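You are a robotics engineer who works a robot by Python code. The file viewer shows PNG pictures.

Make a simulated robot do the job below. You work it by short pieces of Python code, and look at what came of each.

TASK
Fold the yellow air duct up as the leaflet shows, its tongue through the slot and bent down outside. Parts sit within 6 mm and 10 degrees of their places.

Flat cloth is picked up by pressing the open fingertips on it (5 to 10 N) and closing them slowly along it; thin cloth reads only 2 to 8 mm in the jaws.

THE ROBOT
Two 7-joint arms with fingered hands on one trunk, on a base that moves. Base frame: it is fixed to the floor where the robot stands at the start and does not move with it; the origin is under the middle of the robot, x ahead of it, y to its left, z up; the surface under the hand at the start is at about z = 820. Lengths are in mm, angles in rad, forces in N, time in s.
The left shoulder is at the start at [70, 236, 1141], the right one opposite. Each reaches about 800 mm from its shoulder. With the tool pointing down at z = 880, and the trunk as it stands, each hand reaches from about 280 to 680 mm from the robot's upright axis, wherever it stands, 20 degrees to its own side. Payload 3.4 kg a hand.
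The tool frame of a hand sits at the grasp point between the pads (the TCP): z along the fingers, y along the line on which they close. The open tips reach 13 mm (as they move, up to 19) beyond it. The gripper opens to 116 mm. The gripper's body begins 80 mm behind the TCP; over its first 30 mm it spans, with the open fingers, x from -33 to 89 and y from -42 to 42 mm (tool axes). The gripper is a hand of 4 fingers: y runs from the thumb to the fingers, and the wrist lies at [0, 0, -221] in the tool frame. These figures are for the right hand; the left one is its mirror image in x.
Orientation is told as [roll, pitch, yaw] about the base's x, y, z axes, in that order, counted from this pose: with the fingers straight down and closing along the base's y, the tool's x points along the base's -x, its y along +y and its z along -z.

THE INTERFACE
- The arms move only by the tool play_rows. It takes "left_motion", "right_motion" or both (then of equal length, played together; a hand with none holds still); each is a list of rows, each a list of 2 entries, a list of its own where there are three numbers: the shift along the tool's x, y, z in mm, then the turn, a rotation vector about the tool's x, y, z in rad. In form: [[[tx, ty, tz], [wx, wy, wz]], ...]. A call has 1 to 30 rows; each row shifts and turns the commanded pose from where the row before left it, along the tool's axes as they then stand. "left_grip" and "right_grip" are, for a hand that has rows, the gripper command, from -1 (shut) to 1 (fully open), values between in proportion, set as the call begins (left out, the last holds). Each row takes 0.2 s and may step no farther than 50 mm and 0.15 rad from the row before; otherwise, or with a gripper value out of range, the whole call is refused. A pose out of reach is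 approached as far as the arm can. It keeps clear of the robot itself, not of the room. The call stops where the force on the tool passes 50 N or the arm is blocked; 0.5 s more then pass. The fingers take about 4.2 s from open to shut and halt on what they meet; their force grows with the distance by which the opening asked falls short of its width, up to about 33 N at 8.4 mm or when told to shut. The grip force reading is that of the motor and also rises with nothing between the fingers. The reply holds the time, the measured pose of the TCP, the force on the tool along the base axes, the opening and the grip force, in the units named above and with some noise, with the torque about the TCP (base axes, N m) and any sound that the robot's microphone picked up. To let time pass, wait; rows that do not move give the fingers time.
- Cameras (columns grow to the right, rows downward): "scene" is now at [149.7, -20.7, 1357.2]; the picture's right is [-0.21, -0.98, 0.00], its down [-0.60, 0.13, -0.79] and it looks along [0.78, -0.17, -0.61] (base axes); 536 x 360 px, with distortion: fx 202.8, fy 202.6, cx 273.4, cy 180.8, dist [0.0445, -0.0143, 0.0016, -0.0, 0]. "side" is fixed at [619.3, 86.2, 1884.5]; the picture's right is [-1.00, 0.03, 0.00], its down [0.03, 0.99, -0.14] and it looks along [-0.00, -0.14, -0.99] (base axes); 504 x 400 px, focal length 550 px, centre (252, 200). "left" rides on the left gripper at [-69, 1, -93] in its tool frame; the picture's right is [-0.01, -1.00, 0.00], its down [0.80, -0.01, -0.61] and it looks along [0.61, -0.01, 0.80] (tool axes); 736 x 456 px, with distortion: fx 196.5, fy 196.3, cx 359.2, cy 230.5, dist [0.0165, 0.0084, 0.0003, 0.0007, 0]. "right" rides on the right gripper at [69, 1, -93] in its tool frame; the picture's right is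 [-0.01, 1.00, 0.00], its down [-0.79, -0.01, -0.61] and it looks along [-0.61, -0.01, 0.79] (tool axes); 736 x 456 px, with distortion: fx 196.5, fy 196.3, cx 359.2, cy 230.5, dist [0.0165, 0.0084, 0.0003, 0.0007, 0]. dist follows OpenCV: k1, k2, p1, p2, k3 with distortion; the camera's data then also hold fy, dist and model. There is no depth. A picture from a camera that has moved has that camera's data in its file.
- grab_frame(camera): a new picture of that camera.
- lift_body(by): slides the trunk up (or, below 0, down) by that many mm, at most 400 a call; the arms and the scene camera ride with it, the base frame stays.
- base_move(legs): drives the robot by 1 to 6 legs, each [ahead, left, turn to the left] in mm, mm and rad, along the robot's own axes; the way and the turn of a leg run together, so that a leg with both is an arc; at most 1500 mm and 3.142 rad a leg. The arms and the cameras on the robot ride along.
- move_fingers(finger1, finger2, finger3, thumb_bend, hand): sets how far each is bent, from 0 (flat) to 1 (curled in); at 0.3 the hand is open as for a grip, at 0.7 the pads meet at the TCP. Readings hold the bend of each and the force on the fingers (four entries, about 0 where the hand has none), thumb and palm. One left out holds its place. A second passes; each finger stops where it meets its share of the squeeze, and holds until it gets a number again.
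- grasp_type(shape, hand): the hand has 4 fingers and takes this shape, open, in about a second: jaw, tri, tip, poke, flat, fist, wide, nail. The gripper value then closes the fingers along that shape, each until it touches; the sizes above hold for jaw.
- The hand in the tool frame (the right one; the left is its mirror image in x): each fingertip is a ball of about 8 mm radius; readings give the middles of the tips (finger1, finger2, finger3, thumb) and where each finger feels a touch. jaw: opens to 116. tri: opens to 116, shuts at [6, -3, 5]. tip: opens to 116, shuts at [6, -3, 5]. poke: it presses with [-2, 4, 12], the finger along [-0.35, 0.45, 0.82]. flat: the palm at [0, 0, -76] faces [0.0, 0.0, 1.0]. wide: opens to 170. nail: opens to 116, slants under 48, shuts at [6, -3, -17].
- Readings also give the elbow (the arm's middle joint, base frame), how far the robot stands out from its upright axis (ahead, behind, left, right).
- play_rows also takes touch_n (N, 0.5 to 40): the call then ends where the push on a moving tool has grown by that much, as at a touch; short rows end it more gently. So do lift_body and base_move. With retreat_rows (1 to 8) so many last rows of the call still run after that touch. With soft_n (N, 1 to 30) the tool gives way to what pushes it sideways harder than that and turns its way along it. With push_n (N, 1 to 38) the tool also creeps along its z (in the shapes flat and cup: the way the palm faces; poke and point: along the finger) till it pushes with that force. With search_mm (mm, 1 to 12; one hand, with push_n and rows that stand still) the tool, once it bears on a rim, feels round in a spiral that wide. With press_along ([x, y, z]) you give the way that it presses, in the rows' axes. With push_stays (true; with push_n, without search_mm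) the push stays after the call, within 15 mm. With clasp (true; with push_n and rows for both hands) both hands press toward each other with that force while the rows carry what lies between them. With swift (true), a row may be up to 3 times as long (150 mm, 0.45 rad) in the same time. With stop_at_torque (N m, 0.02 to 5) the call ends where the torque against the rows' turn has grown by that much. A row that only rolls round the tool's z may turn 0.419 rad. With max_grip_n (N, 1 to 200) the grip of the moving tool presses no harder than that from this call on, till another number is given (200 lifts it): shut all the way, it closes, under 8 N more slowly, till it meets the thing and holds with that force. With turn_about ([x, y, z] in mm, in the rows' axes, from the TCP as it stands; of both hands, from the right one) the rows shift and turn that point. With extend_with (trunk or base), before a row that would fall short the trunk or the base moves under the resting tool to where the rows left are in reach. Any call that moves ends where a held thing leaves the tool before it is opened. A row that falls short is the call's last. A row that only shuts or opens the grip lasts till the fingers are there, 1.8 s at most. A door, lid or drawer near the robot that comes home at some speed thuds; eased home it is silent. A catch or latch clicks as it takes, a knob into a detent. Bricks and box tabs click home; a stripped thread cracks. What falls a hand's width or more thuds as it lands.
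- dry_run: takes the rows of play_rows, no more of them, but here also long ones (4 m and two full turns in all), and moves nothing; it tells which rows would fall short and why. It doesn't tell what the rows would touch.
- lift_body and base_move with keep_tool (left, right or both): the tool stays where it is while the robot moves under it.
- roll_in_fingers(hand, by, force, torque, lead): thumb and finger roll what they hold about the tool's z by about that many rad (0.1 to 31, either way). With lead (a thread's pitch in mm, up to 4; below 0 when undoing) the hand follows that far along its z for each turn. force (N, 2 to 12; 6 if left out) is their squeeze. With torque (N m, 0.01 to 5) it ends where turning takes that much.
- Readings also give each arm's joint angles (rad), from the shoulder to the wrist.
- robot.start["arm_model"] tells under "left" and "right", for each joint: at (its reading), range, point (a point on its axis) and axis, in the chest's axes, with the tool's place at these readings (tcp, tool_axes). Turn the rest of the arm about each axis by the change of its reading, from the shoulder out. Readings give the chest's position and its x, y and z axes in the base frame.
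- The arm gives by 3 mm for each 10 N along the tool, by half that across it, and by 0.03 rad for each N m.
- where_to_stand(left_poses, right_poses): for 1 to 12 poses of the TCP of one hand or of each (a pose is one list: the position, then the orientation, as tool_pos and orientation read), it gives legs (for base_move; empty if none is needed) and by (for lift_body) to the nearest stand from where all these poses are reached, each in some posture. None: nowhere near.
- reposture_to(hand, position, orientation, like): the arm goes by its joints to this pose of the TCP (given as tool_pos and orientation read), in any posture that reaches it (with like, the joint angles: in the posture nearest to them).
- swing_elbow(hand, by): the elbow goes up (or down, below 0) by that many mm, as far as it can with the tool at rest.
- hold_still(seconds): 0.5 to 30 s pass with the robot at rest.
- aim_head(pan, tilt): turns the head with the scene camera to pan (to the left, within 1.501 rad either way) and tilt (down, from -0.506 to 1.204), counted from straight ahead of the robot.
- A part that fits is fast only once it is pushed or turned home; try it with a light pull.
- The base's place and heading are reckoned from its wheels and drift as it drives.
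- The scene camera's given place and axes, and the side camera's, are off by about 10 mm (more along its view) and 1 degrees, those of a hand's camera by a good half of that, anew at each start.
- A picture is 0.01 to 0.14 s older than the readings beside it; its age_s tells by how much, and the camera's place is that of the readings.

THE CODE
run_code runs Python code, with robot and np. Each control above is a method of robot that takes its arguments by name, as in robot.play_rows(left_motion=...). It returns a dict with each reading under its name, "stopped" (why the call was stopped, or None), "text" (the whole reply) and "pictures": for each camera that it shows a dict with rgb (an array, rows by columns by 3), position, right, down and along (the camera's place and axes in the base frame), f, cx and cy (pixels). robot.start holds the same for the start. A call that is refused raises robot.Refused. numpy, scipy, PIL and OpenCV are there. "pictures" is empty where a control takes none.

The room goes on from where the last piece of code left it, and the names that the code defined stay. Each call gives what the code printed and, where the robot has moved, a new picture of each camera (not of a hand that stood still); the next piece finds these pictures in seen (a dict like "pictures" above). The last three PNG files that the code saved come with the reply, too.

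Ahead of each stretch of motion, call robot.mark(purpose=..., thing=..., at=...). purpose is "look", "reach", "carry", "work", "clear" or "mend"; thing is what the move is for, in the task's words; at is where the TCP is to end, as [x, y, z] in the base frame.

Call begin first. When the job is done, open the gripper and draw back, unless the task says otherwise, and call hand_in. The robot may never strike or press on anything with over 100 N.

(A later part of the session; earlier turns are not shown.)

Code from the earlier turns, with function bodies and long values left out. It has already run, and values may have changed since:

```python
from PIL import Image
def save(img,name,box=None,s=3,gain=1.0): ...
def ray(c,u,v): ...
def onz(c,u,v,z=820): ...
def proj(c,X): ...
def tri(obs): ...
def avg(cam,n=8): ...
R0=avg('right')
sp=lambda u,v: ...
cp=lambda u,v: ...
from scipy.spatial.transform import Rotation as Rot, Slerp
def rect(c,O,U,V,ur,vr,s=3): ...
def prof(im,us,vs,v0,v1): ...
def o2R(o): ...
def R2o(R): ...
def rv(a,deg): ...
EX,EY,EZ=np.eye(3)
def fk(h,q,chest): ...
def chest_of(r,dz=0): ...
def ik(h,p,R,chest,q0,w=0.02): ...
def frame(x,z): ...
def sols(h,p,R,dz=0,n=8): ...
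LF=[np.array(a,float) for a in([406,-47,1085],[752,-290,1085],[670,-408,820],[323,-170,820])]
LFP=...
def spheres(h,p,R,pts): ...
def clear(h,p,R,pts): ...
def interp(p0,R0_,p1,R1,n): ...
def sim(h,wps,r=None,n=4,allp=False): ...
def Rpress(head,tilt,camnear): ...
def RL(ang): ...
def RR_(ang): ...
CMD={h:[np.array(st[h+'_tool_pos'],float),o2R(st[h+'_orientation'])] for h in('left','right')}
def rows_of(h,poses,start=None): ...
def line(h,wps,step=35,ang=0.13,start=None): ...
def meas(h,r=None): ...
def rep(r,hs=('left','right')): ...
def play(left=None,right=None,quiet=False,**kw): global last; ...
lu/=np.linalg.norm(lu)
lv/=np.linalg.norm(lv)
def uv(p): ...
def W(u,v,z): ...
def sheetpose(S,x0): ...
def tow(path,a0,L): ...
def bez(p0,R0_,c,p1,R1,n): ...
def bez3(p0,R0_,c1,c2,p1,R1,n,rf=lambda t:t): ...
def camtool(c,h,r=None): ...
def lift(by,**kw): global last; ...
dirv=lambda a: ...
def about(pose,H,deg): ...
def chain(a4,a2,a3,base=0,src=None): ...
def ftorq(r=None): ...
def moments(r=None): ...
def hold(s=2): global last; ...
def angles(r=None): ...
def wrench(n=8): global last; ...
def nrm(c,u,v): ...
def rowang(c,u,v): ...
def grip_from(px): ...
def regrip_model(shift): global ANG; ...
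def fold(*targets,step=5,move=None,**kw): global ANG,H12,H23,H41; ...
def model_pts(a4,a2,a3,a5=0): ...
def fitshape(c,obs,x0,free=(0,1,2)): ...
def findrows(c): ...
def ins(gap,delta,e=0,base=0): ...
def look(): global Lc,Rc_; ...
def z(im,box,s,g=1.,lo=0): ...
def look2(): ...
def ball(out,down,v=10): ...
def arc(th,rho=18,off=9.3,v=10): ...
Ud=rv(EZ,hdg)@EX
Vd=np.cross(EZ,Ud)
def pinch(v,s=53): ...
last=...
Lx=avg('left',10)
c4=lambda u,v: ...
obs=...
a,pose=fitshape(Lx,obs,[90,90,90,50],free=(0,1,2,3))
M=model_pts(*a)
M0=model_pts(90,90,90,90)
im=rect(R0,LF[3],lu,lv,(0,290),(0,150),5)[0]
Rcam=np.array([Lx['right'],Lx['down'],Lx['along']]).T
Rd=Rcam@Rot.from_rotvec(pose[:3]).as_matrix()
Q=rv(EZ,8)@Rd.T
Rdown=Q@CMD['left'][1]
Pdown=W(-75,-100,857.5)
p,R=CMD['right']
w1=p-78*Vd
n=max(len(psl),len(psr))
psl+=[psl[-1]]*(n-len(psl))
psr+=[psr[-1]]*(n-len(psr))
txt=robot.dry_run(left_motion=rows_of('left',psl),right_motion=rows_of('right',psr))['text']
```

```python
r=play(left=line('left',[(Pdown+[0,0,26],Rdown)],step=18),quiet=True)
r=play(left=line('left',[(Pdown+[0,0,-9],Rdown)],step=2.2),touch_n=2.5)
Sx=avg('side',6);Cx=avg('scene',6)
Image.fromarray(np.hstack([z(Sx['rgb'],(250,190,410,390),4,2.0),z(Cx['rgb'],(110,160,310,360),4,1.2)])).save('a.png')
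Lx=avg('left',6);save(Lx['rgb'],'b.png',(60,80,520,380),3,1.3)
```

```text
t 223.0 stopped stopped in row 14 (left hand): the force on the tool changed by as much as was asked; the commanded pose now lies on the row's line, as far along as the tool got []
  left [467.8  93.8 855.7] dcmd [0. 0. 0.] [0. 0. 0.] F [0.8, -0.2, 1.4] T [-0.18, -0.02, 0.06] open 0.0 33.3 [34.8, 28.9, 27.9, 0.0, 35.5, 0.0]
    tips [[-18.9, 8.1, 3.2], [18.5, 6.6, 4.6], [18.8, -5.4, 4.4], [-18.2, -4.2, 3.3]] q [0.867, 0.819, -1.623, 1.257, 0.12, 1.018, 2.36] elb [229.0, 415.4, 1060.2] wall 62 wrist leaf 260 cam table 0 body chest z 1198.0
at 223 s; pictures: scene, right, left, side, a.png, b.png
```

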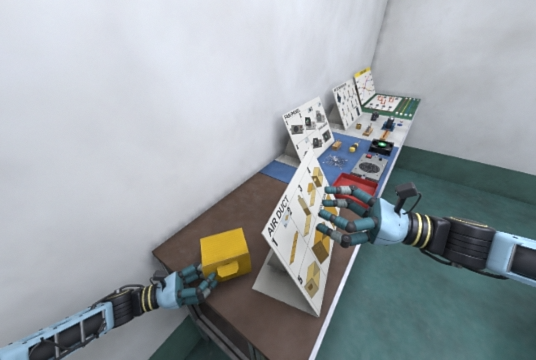

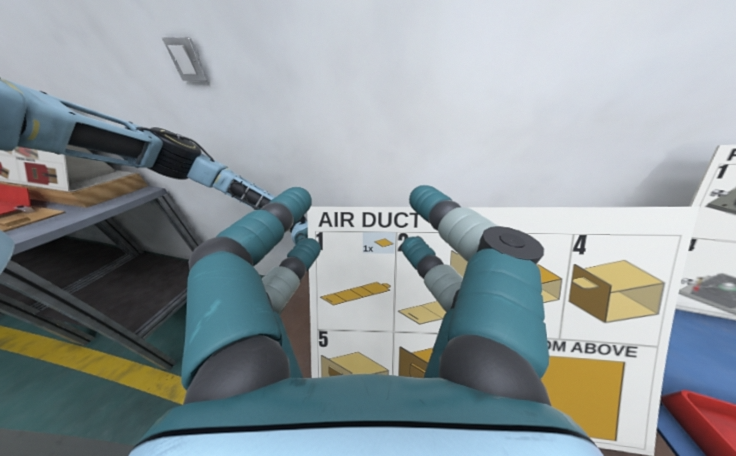

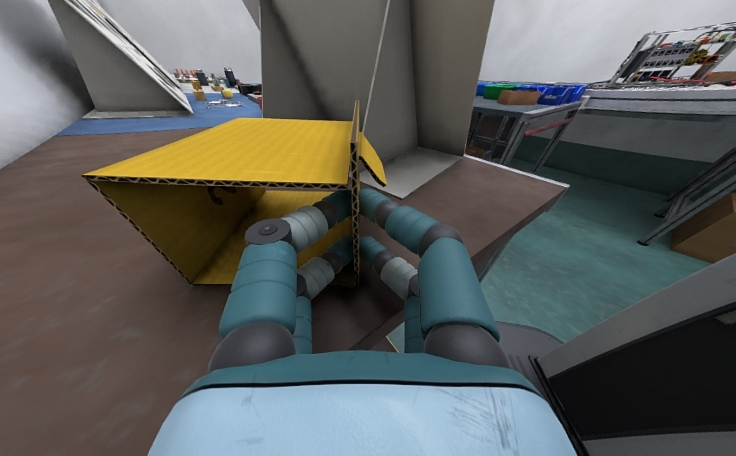

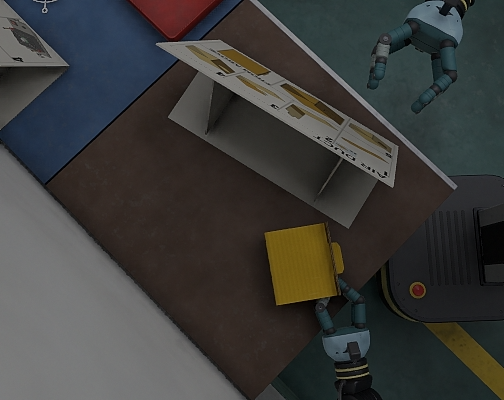

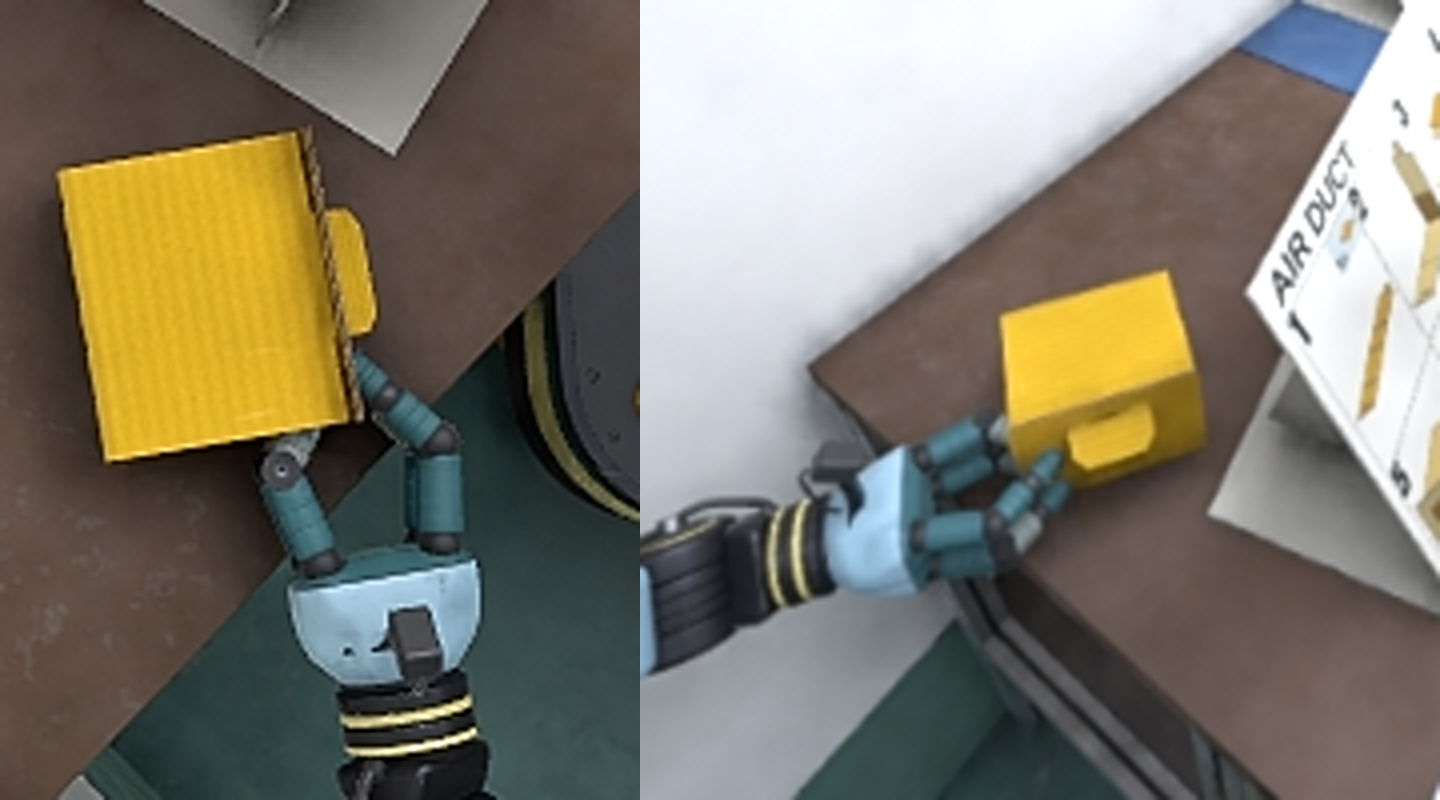

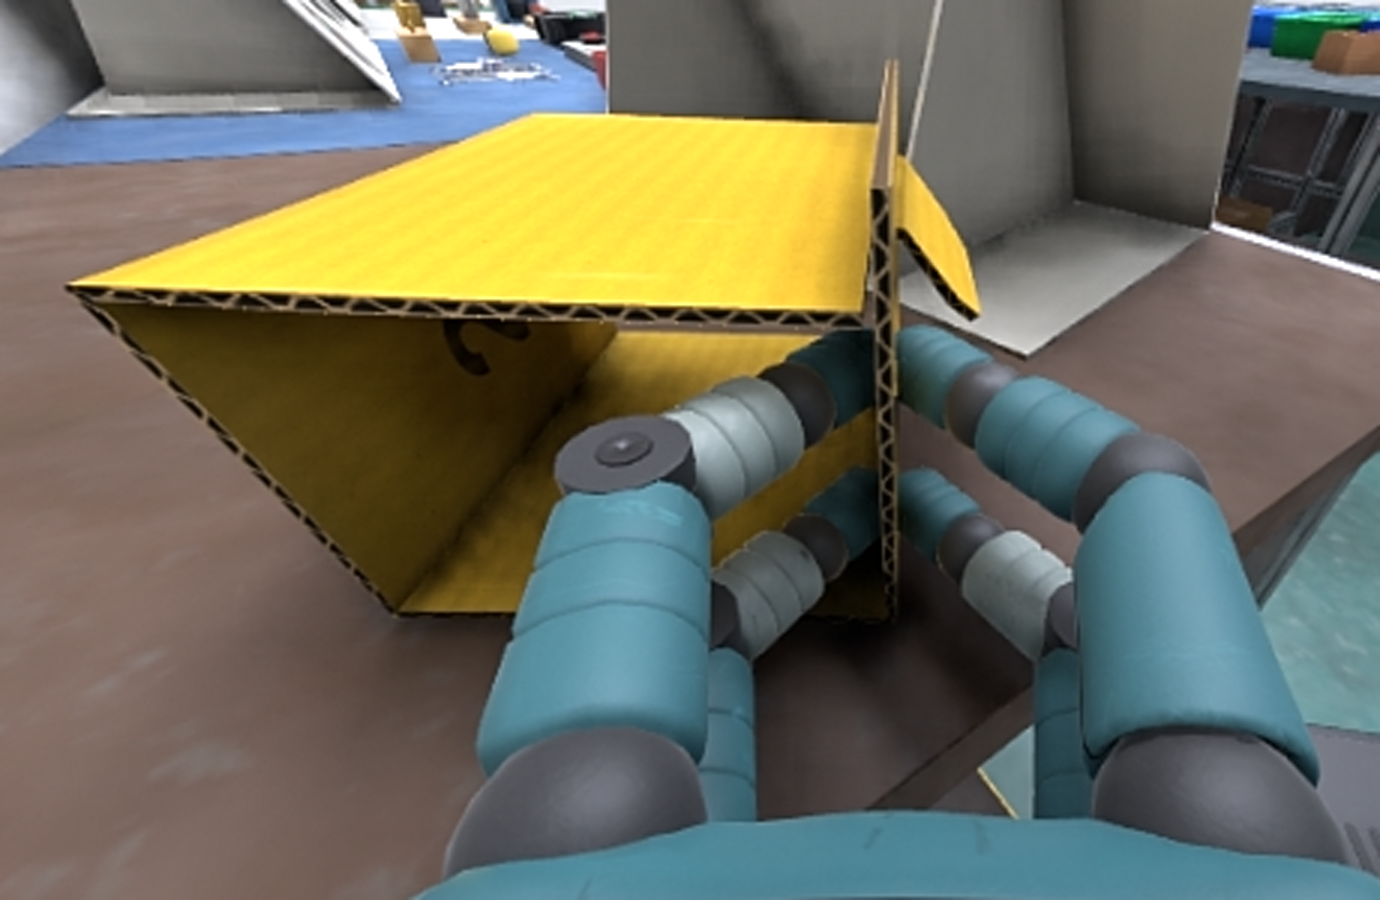

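```python
p,R=CMD['left'];w1=p+R@[-2,0,-40];pe=np.array([375,165,930.])
robot.mark(purpose='clear',thing='folded air duct',at=pe.tolist())
r=play(left=[(p,R)]*6,left_grip=-0.4,quiet=True)
r=play(left=line('left',[(w1,R)],step=13),quiet=True)
ps=bez(w1,R,w1+[-50,12,8],pe,R,7)
r=play(left=ps+[ps[-1]]*6,left_grip=1.0);rep(r,['right'])
Lx=avg('left',10);Sx=avg('side',8);Cx=avg('scene',8)
save(np.rot90(Lx['rgb'],0),'a.png',(100,120,400,340),4.5,1.3)
Image.fromarray(np.hstack([z(Sx['rgb'],(250,190,410,390),4,2.0),z(Cx['rgb'],(110,160,310,360),4,1.2)])).save('b.png')
```

```text
t 229.1 stopped None []
  left [375.9 164.9 931.5] dcmd [ 0.9 -0.1  1.5] [ 0.37  0.16 -0.12] F [-0.6, -0.1, 0.3] T [-0.01, -0.01, 0.0] open 116.0 0.0 [0.0, 0.0, 0.1, 0.1, 0.0, 0.1]
    tips [[-18.6, 66.2, 5.4], [18.8, 65.8, 5.9], [19.1, -66.1, 4.9], [-18.9, -65.9, 4.4]] q [0.86, 1.333, -1.614, 1.796, 0.089, 0.988, 2.361] elb [137.1, 497.9, 1138.1] wall 78 wrist leaf 293 cam table 136 body chest z 1198.0
t 229.1 stopped None []
  right [ 400.5 -176.5 1134.9] dcmd [ 0.5 -1.5 -0.1] [ 0.1   0.13 -0.35] F [0.6, -0.2, -0.2] T [0.0, 0.02, 0.0] open 55.2 0.1 [0.1, 0.0, 0.0, 0.0, 0.0, 0.1]
    tips [[18.0, 36.8, 5.2], [-18.4, 35.8, 4.3], [-19.6, -35.4, 4.3], [19.3, -35.7, 4.5]] q [1.211, 1.859, -1.503, 2.435, -2.766, -0.485, -0.576] elb [23.8, -504.8, 1214.5] wall 530 body leaf 154 body table 263 body chest z 1198.0
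at 229 s; pictures: scene, right, left, side, a.png, b.png
```

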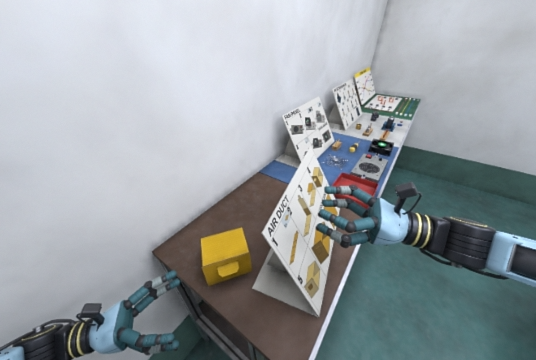

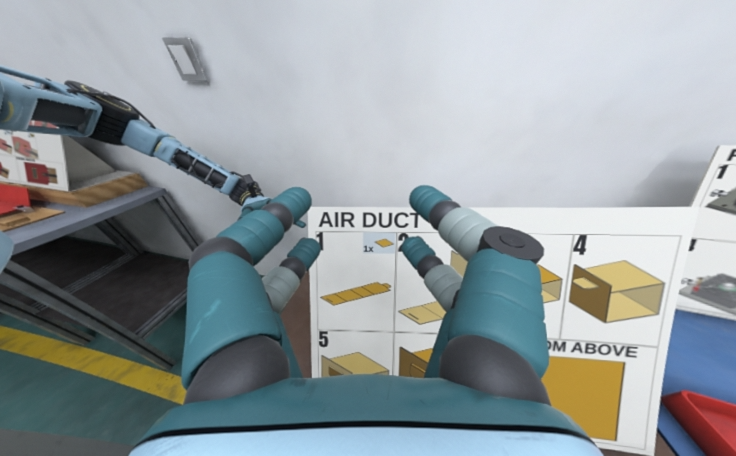

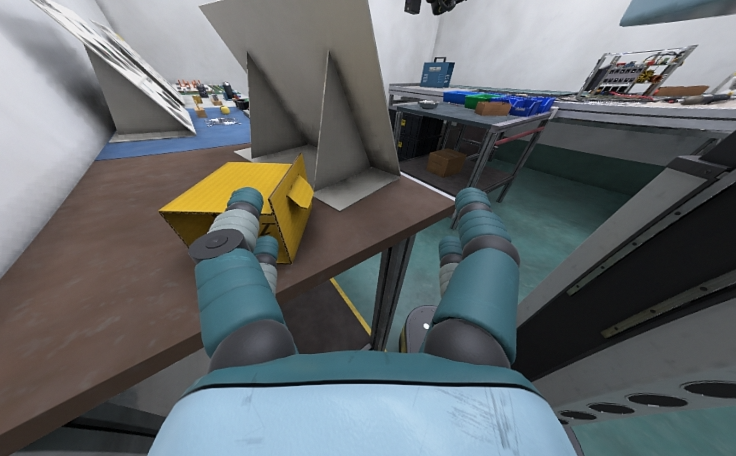

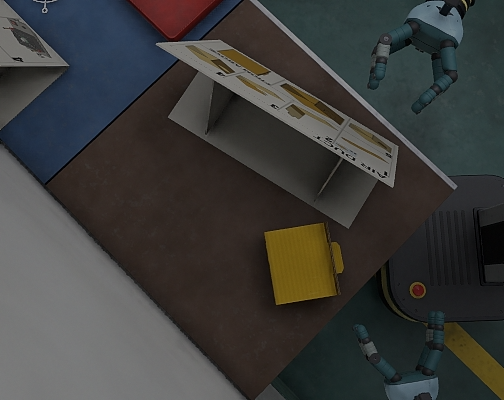

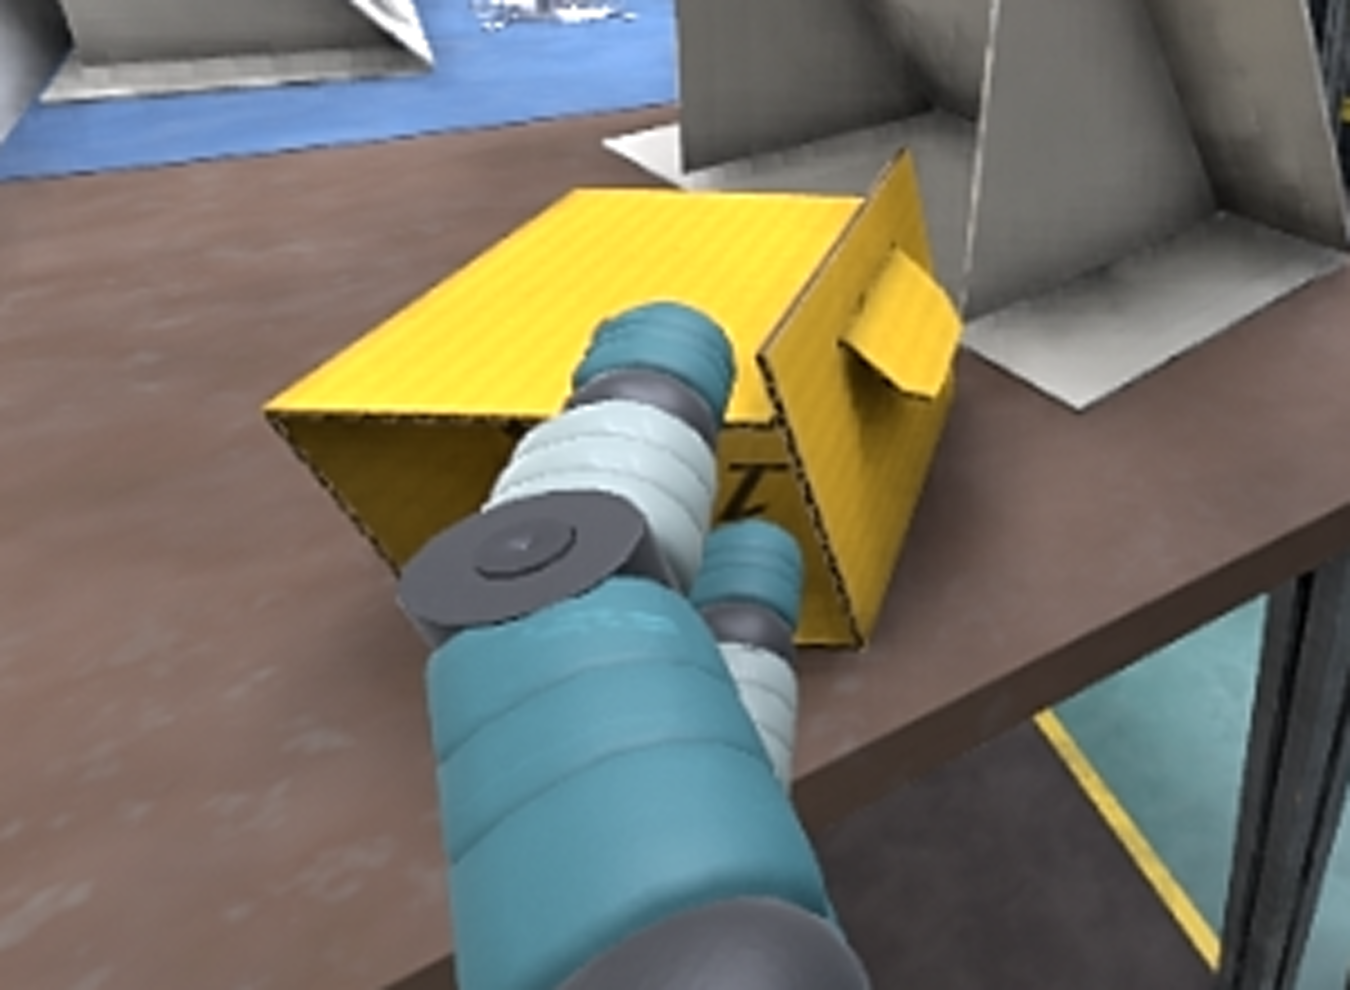

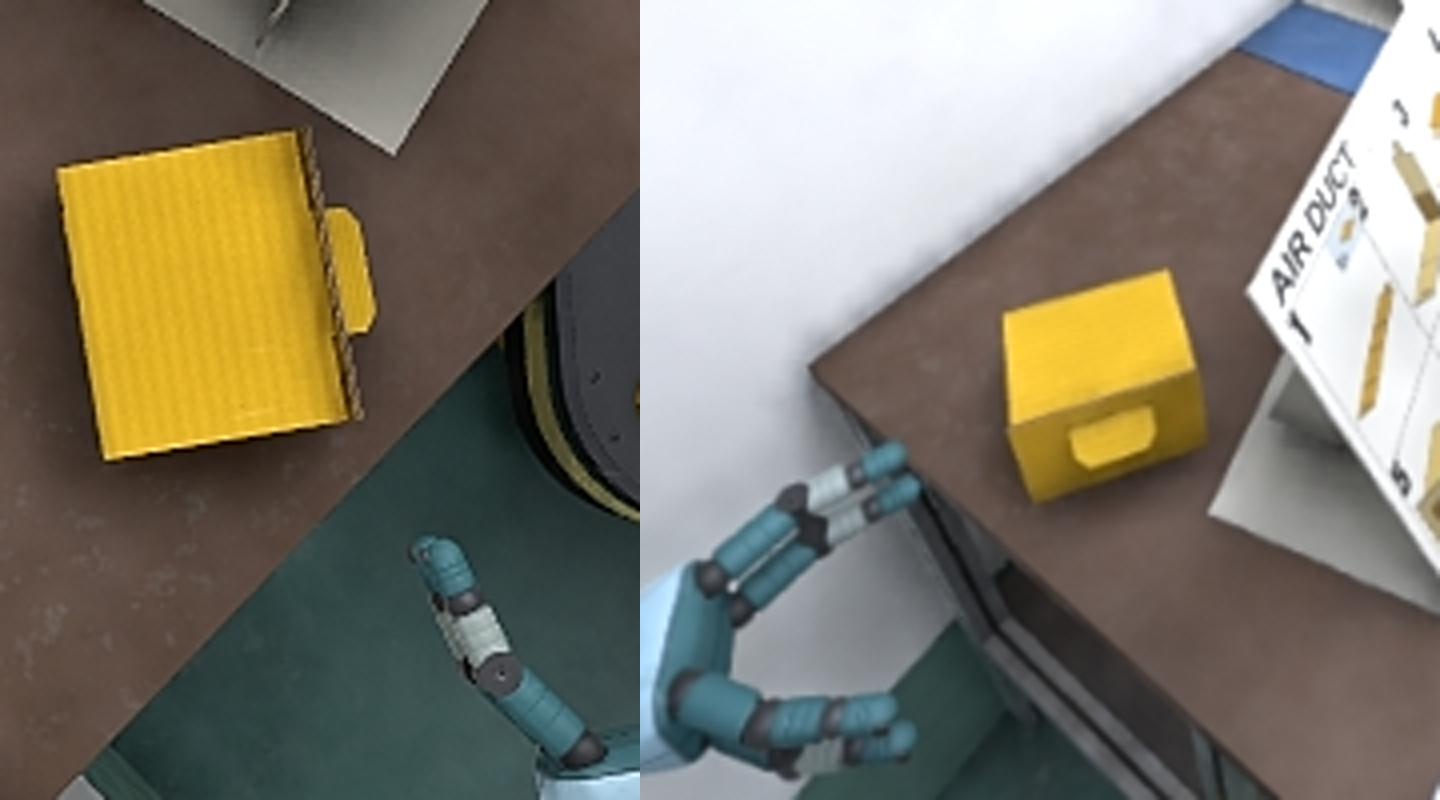

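```python
from PIL import Image
import numpy as np
fr={}
for c in ['scene','side','left']:
    ims=[]
    for i in range(6):
        r=robot.grab_frame(camera=c)
        p=r['pictures'][c]
        ims.append(p['rgb'].astype(float))
    fr[c]=p
    im=np.clip(np.mean(ims,0),0,255).astype(np.uint8)
    I=Image.fromarray(im)
    I=I.resize((I.width*2,I.height*2),Image.LANCZOS)
    I.save(f'/tmp/final_{c}.png')
print(r['text'])
```

```text
taken
at 229 s; pictures: final_scene.png, final_side.png, final_left.png
```

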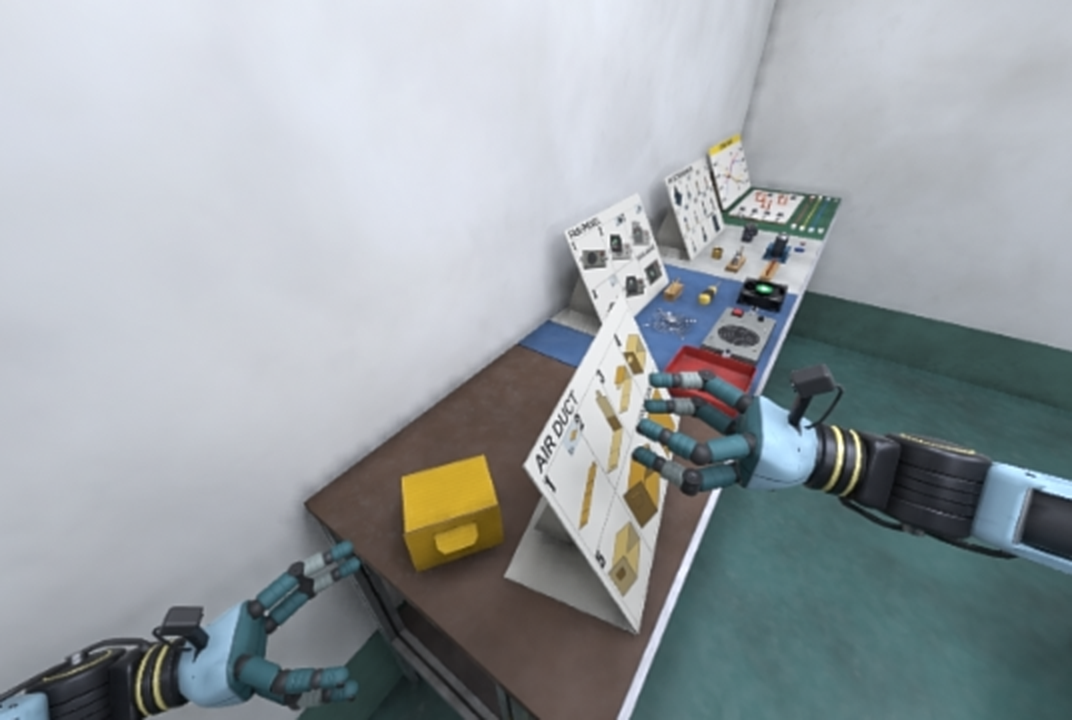

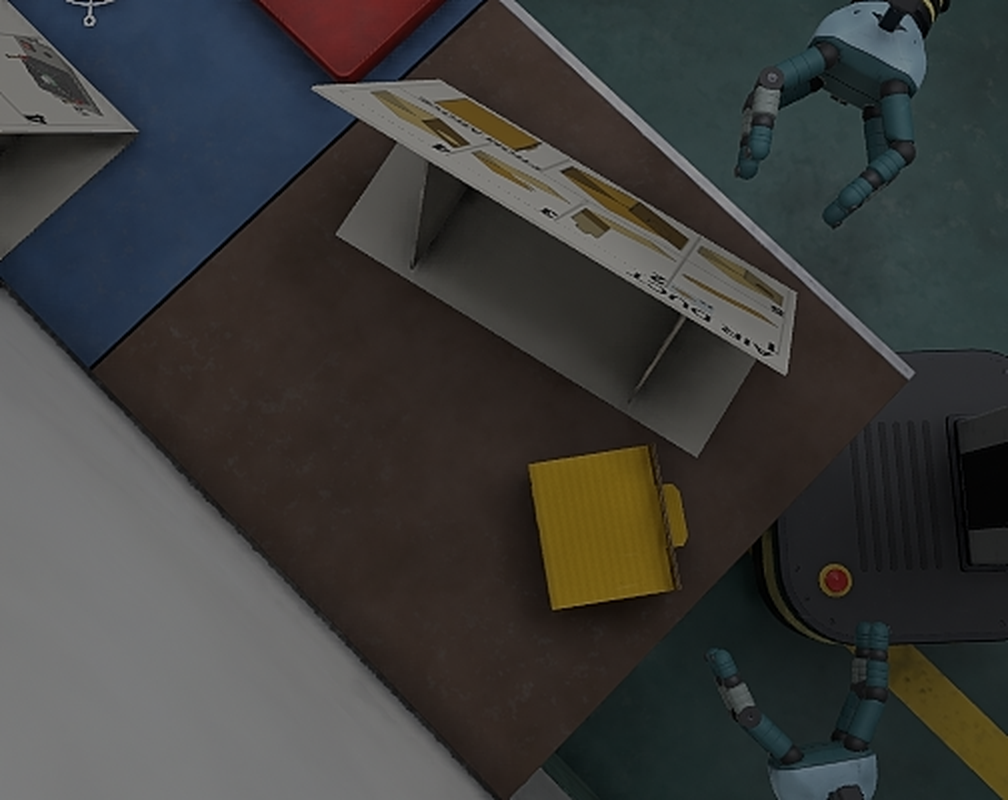

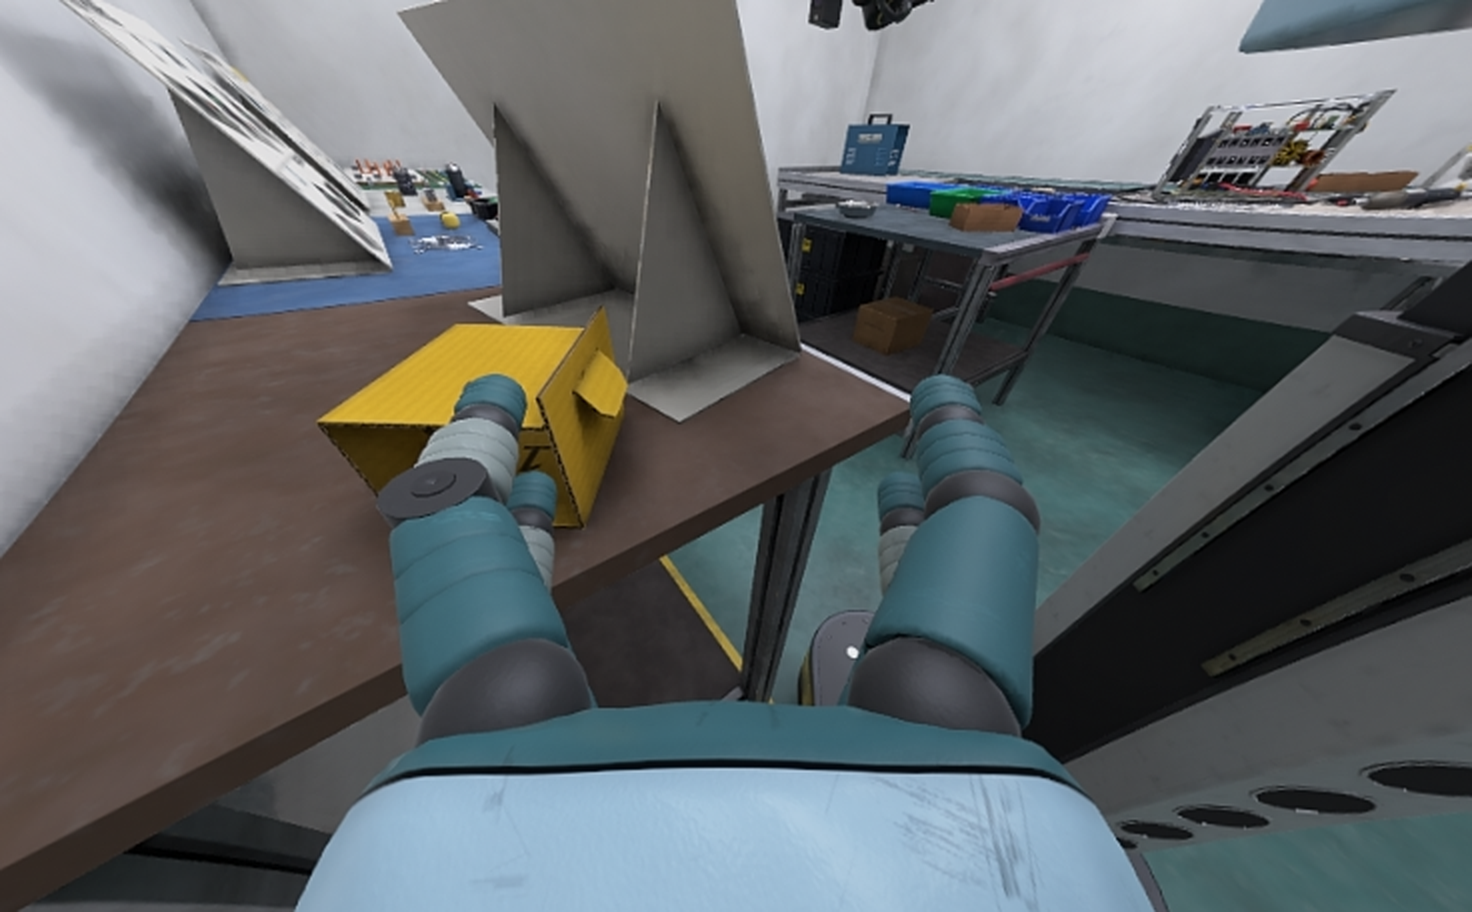

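Request:
hand_in()

```text
Handed in.
```

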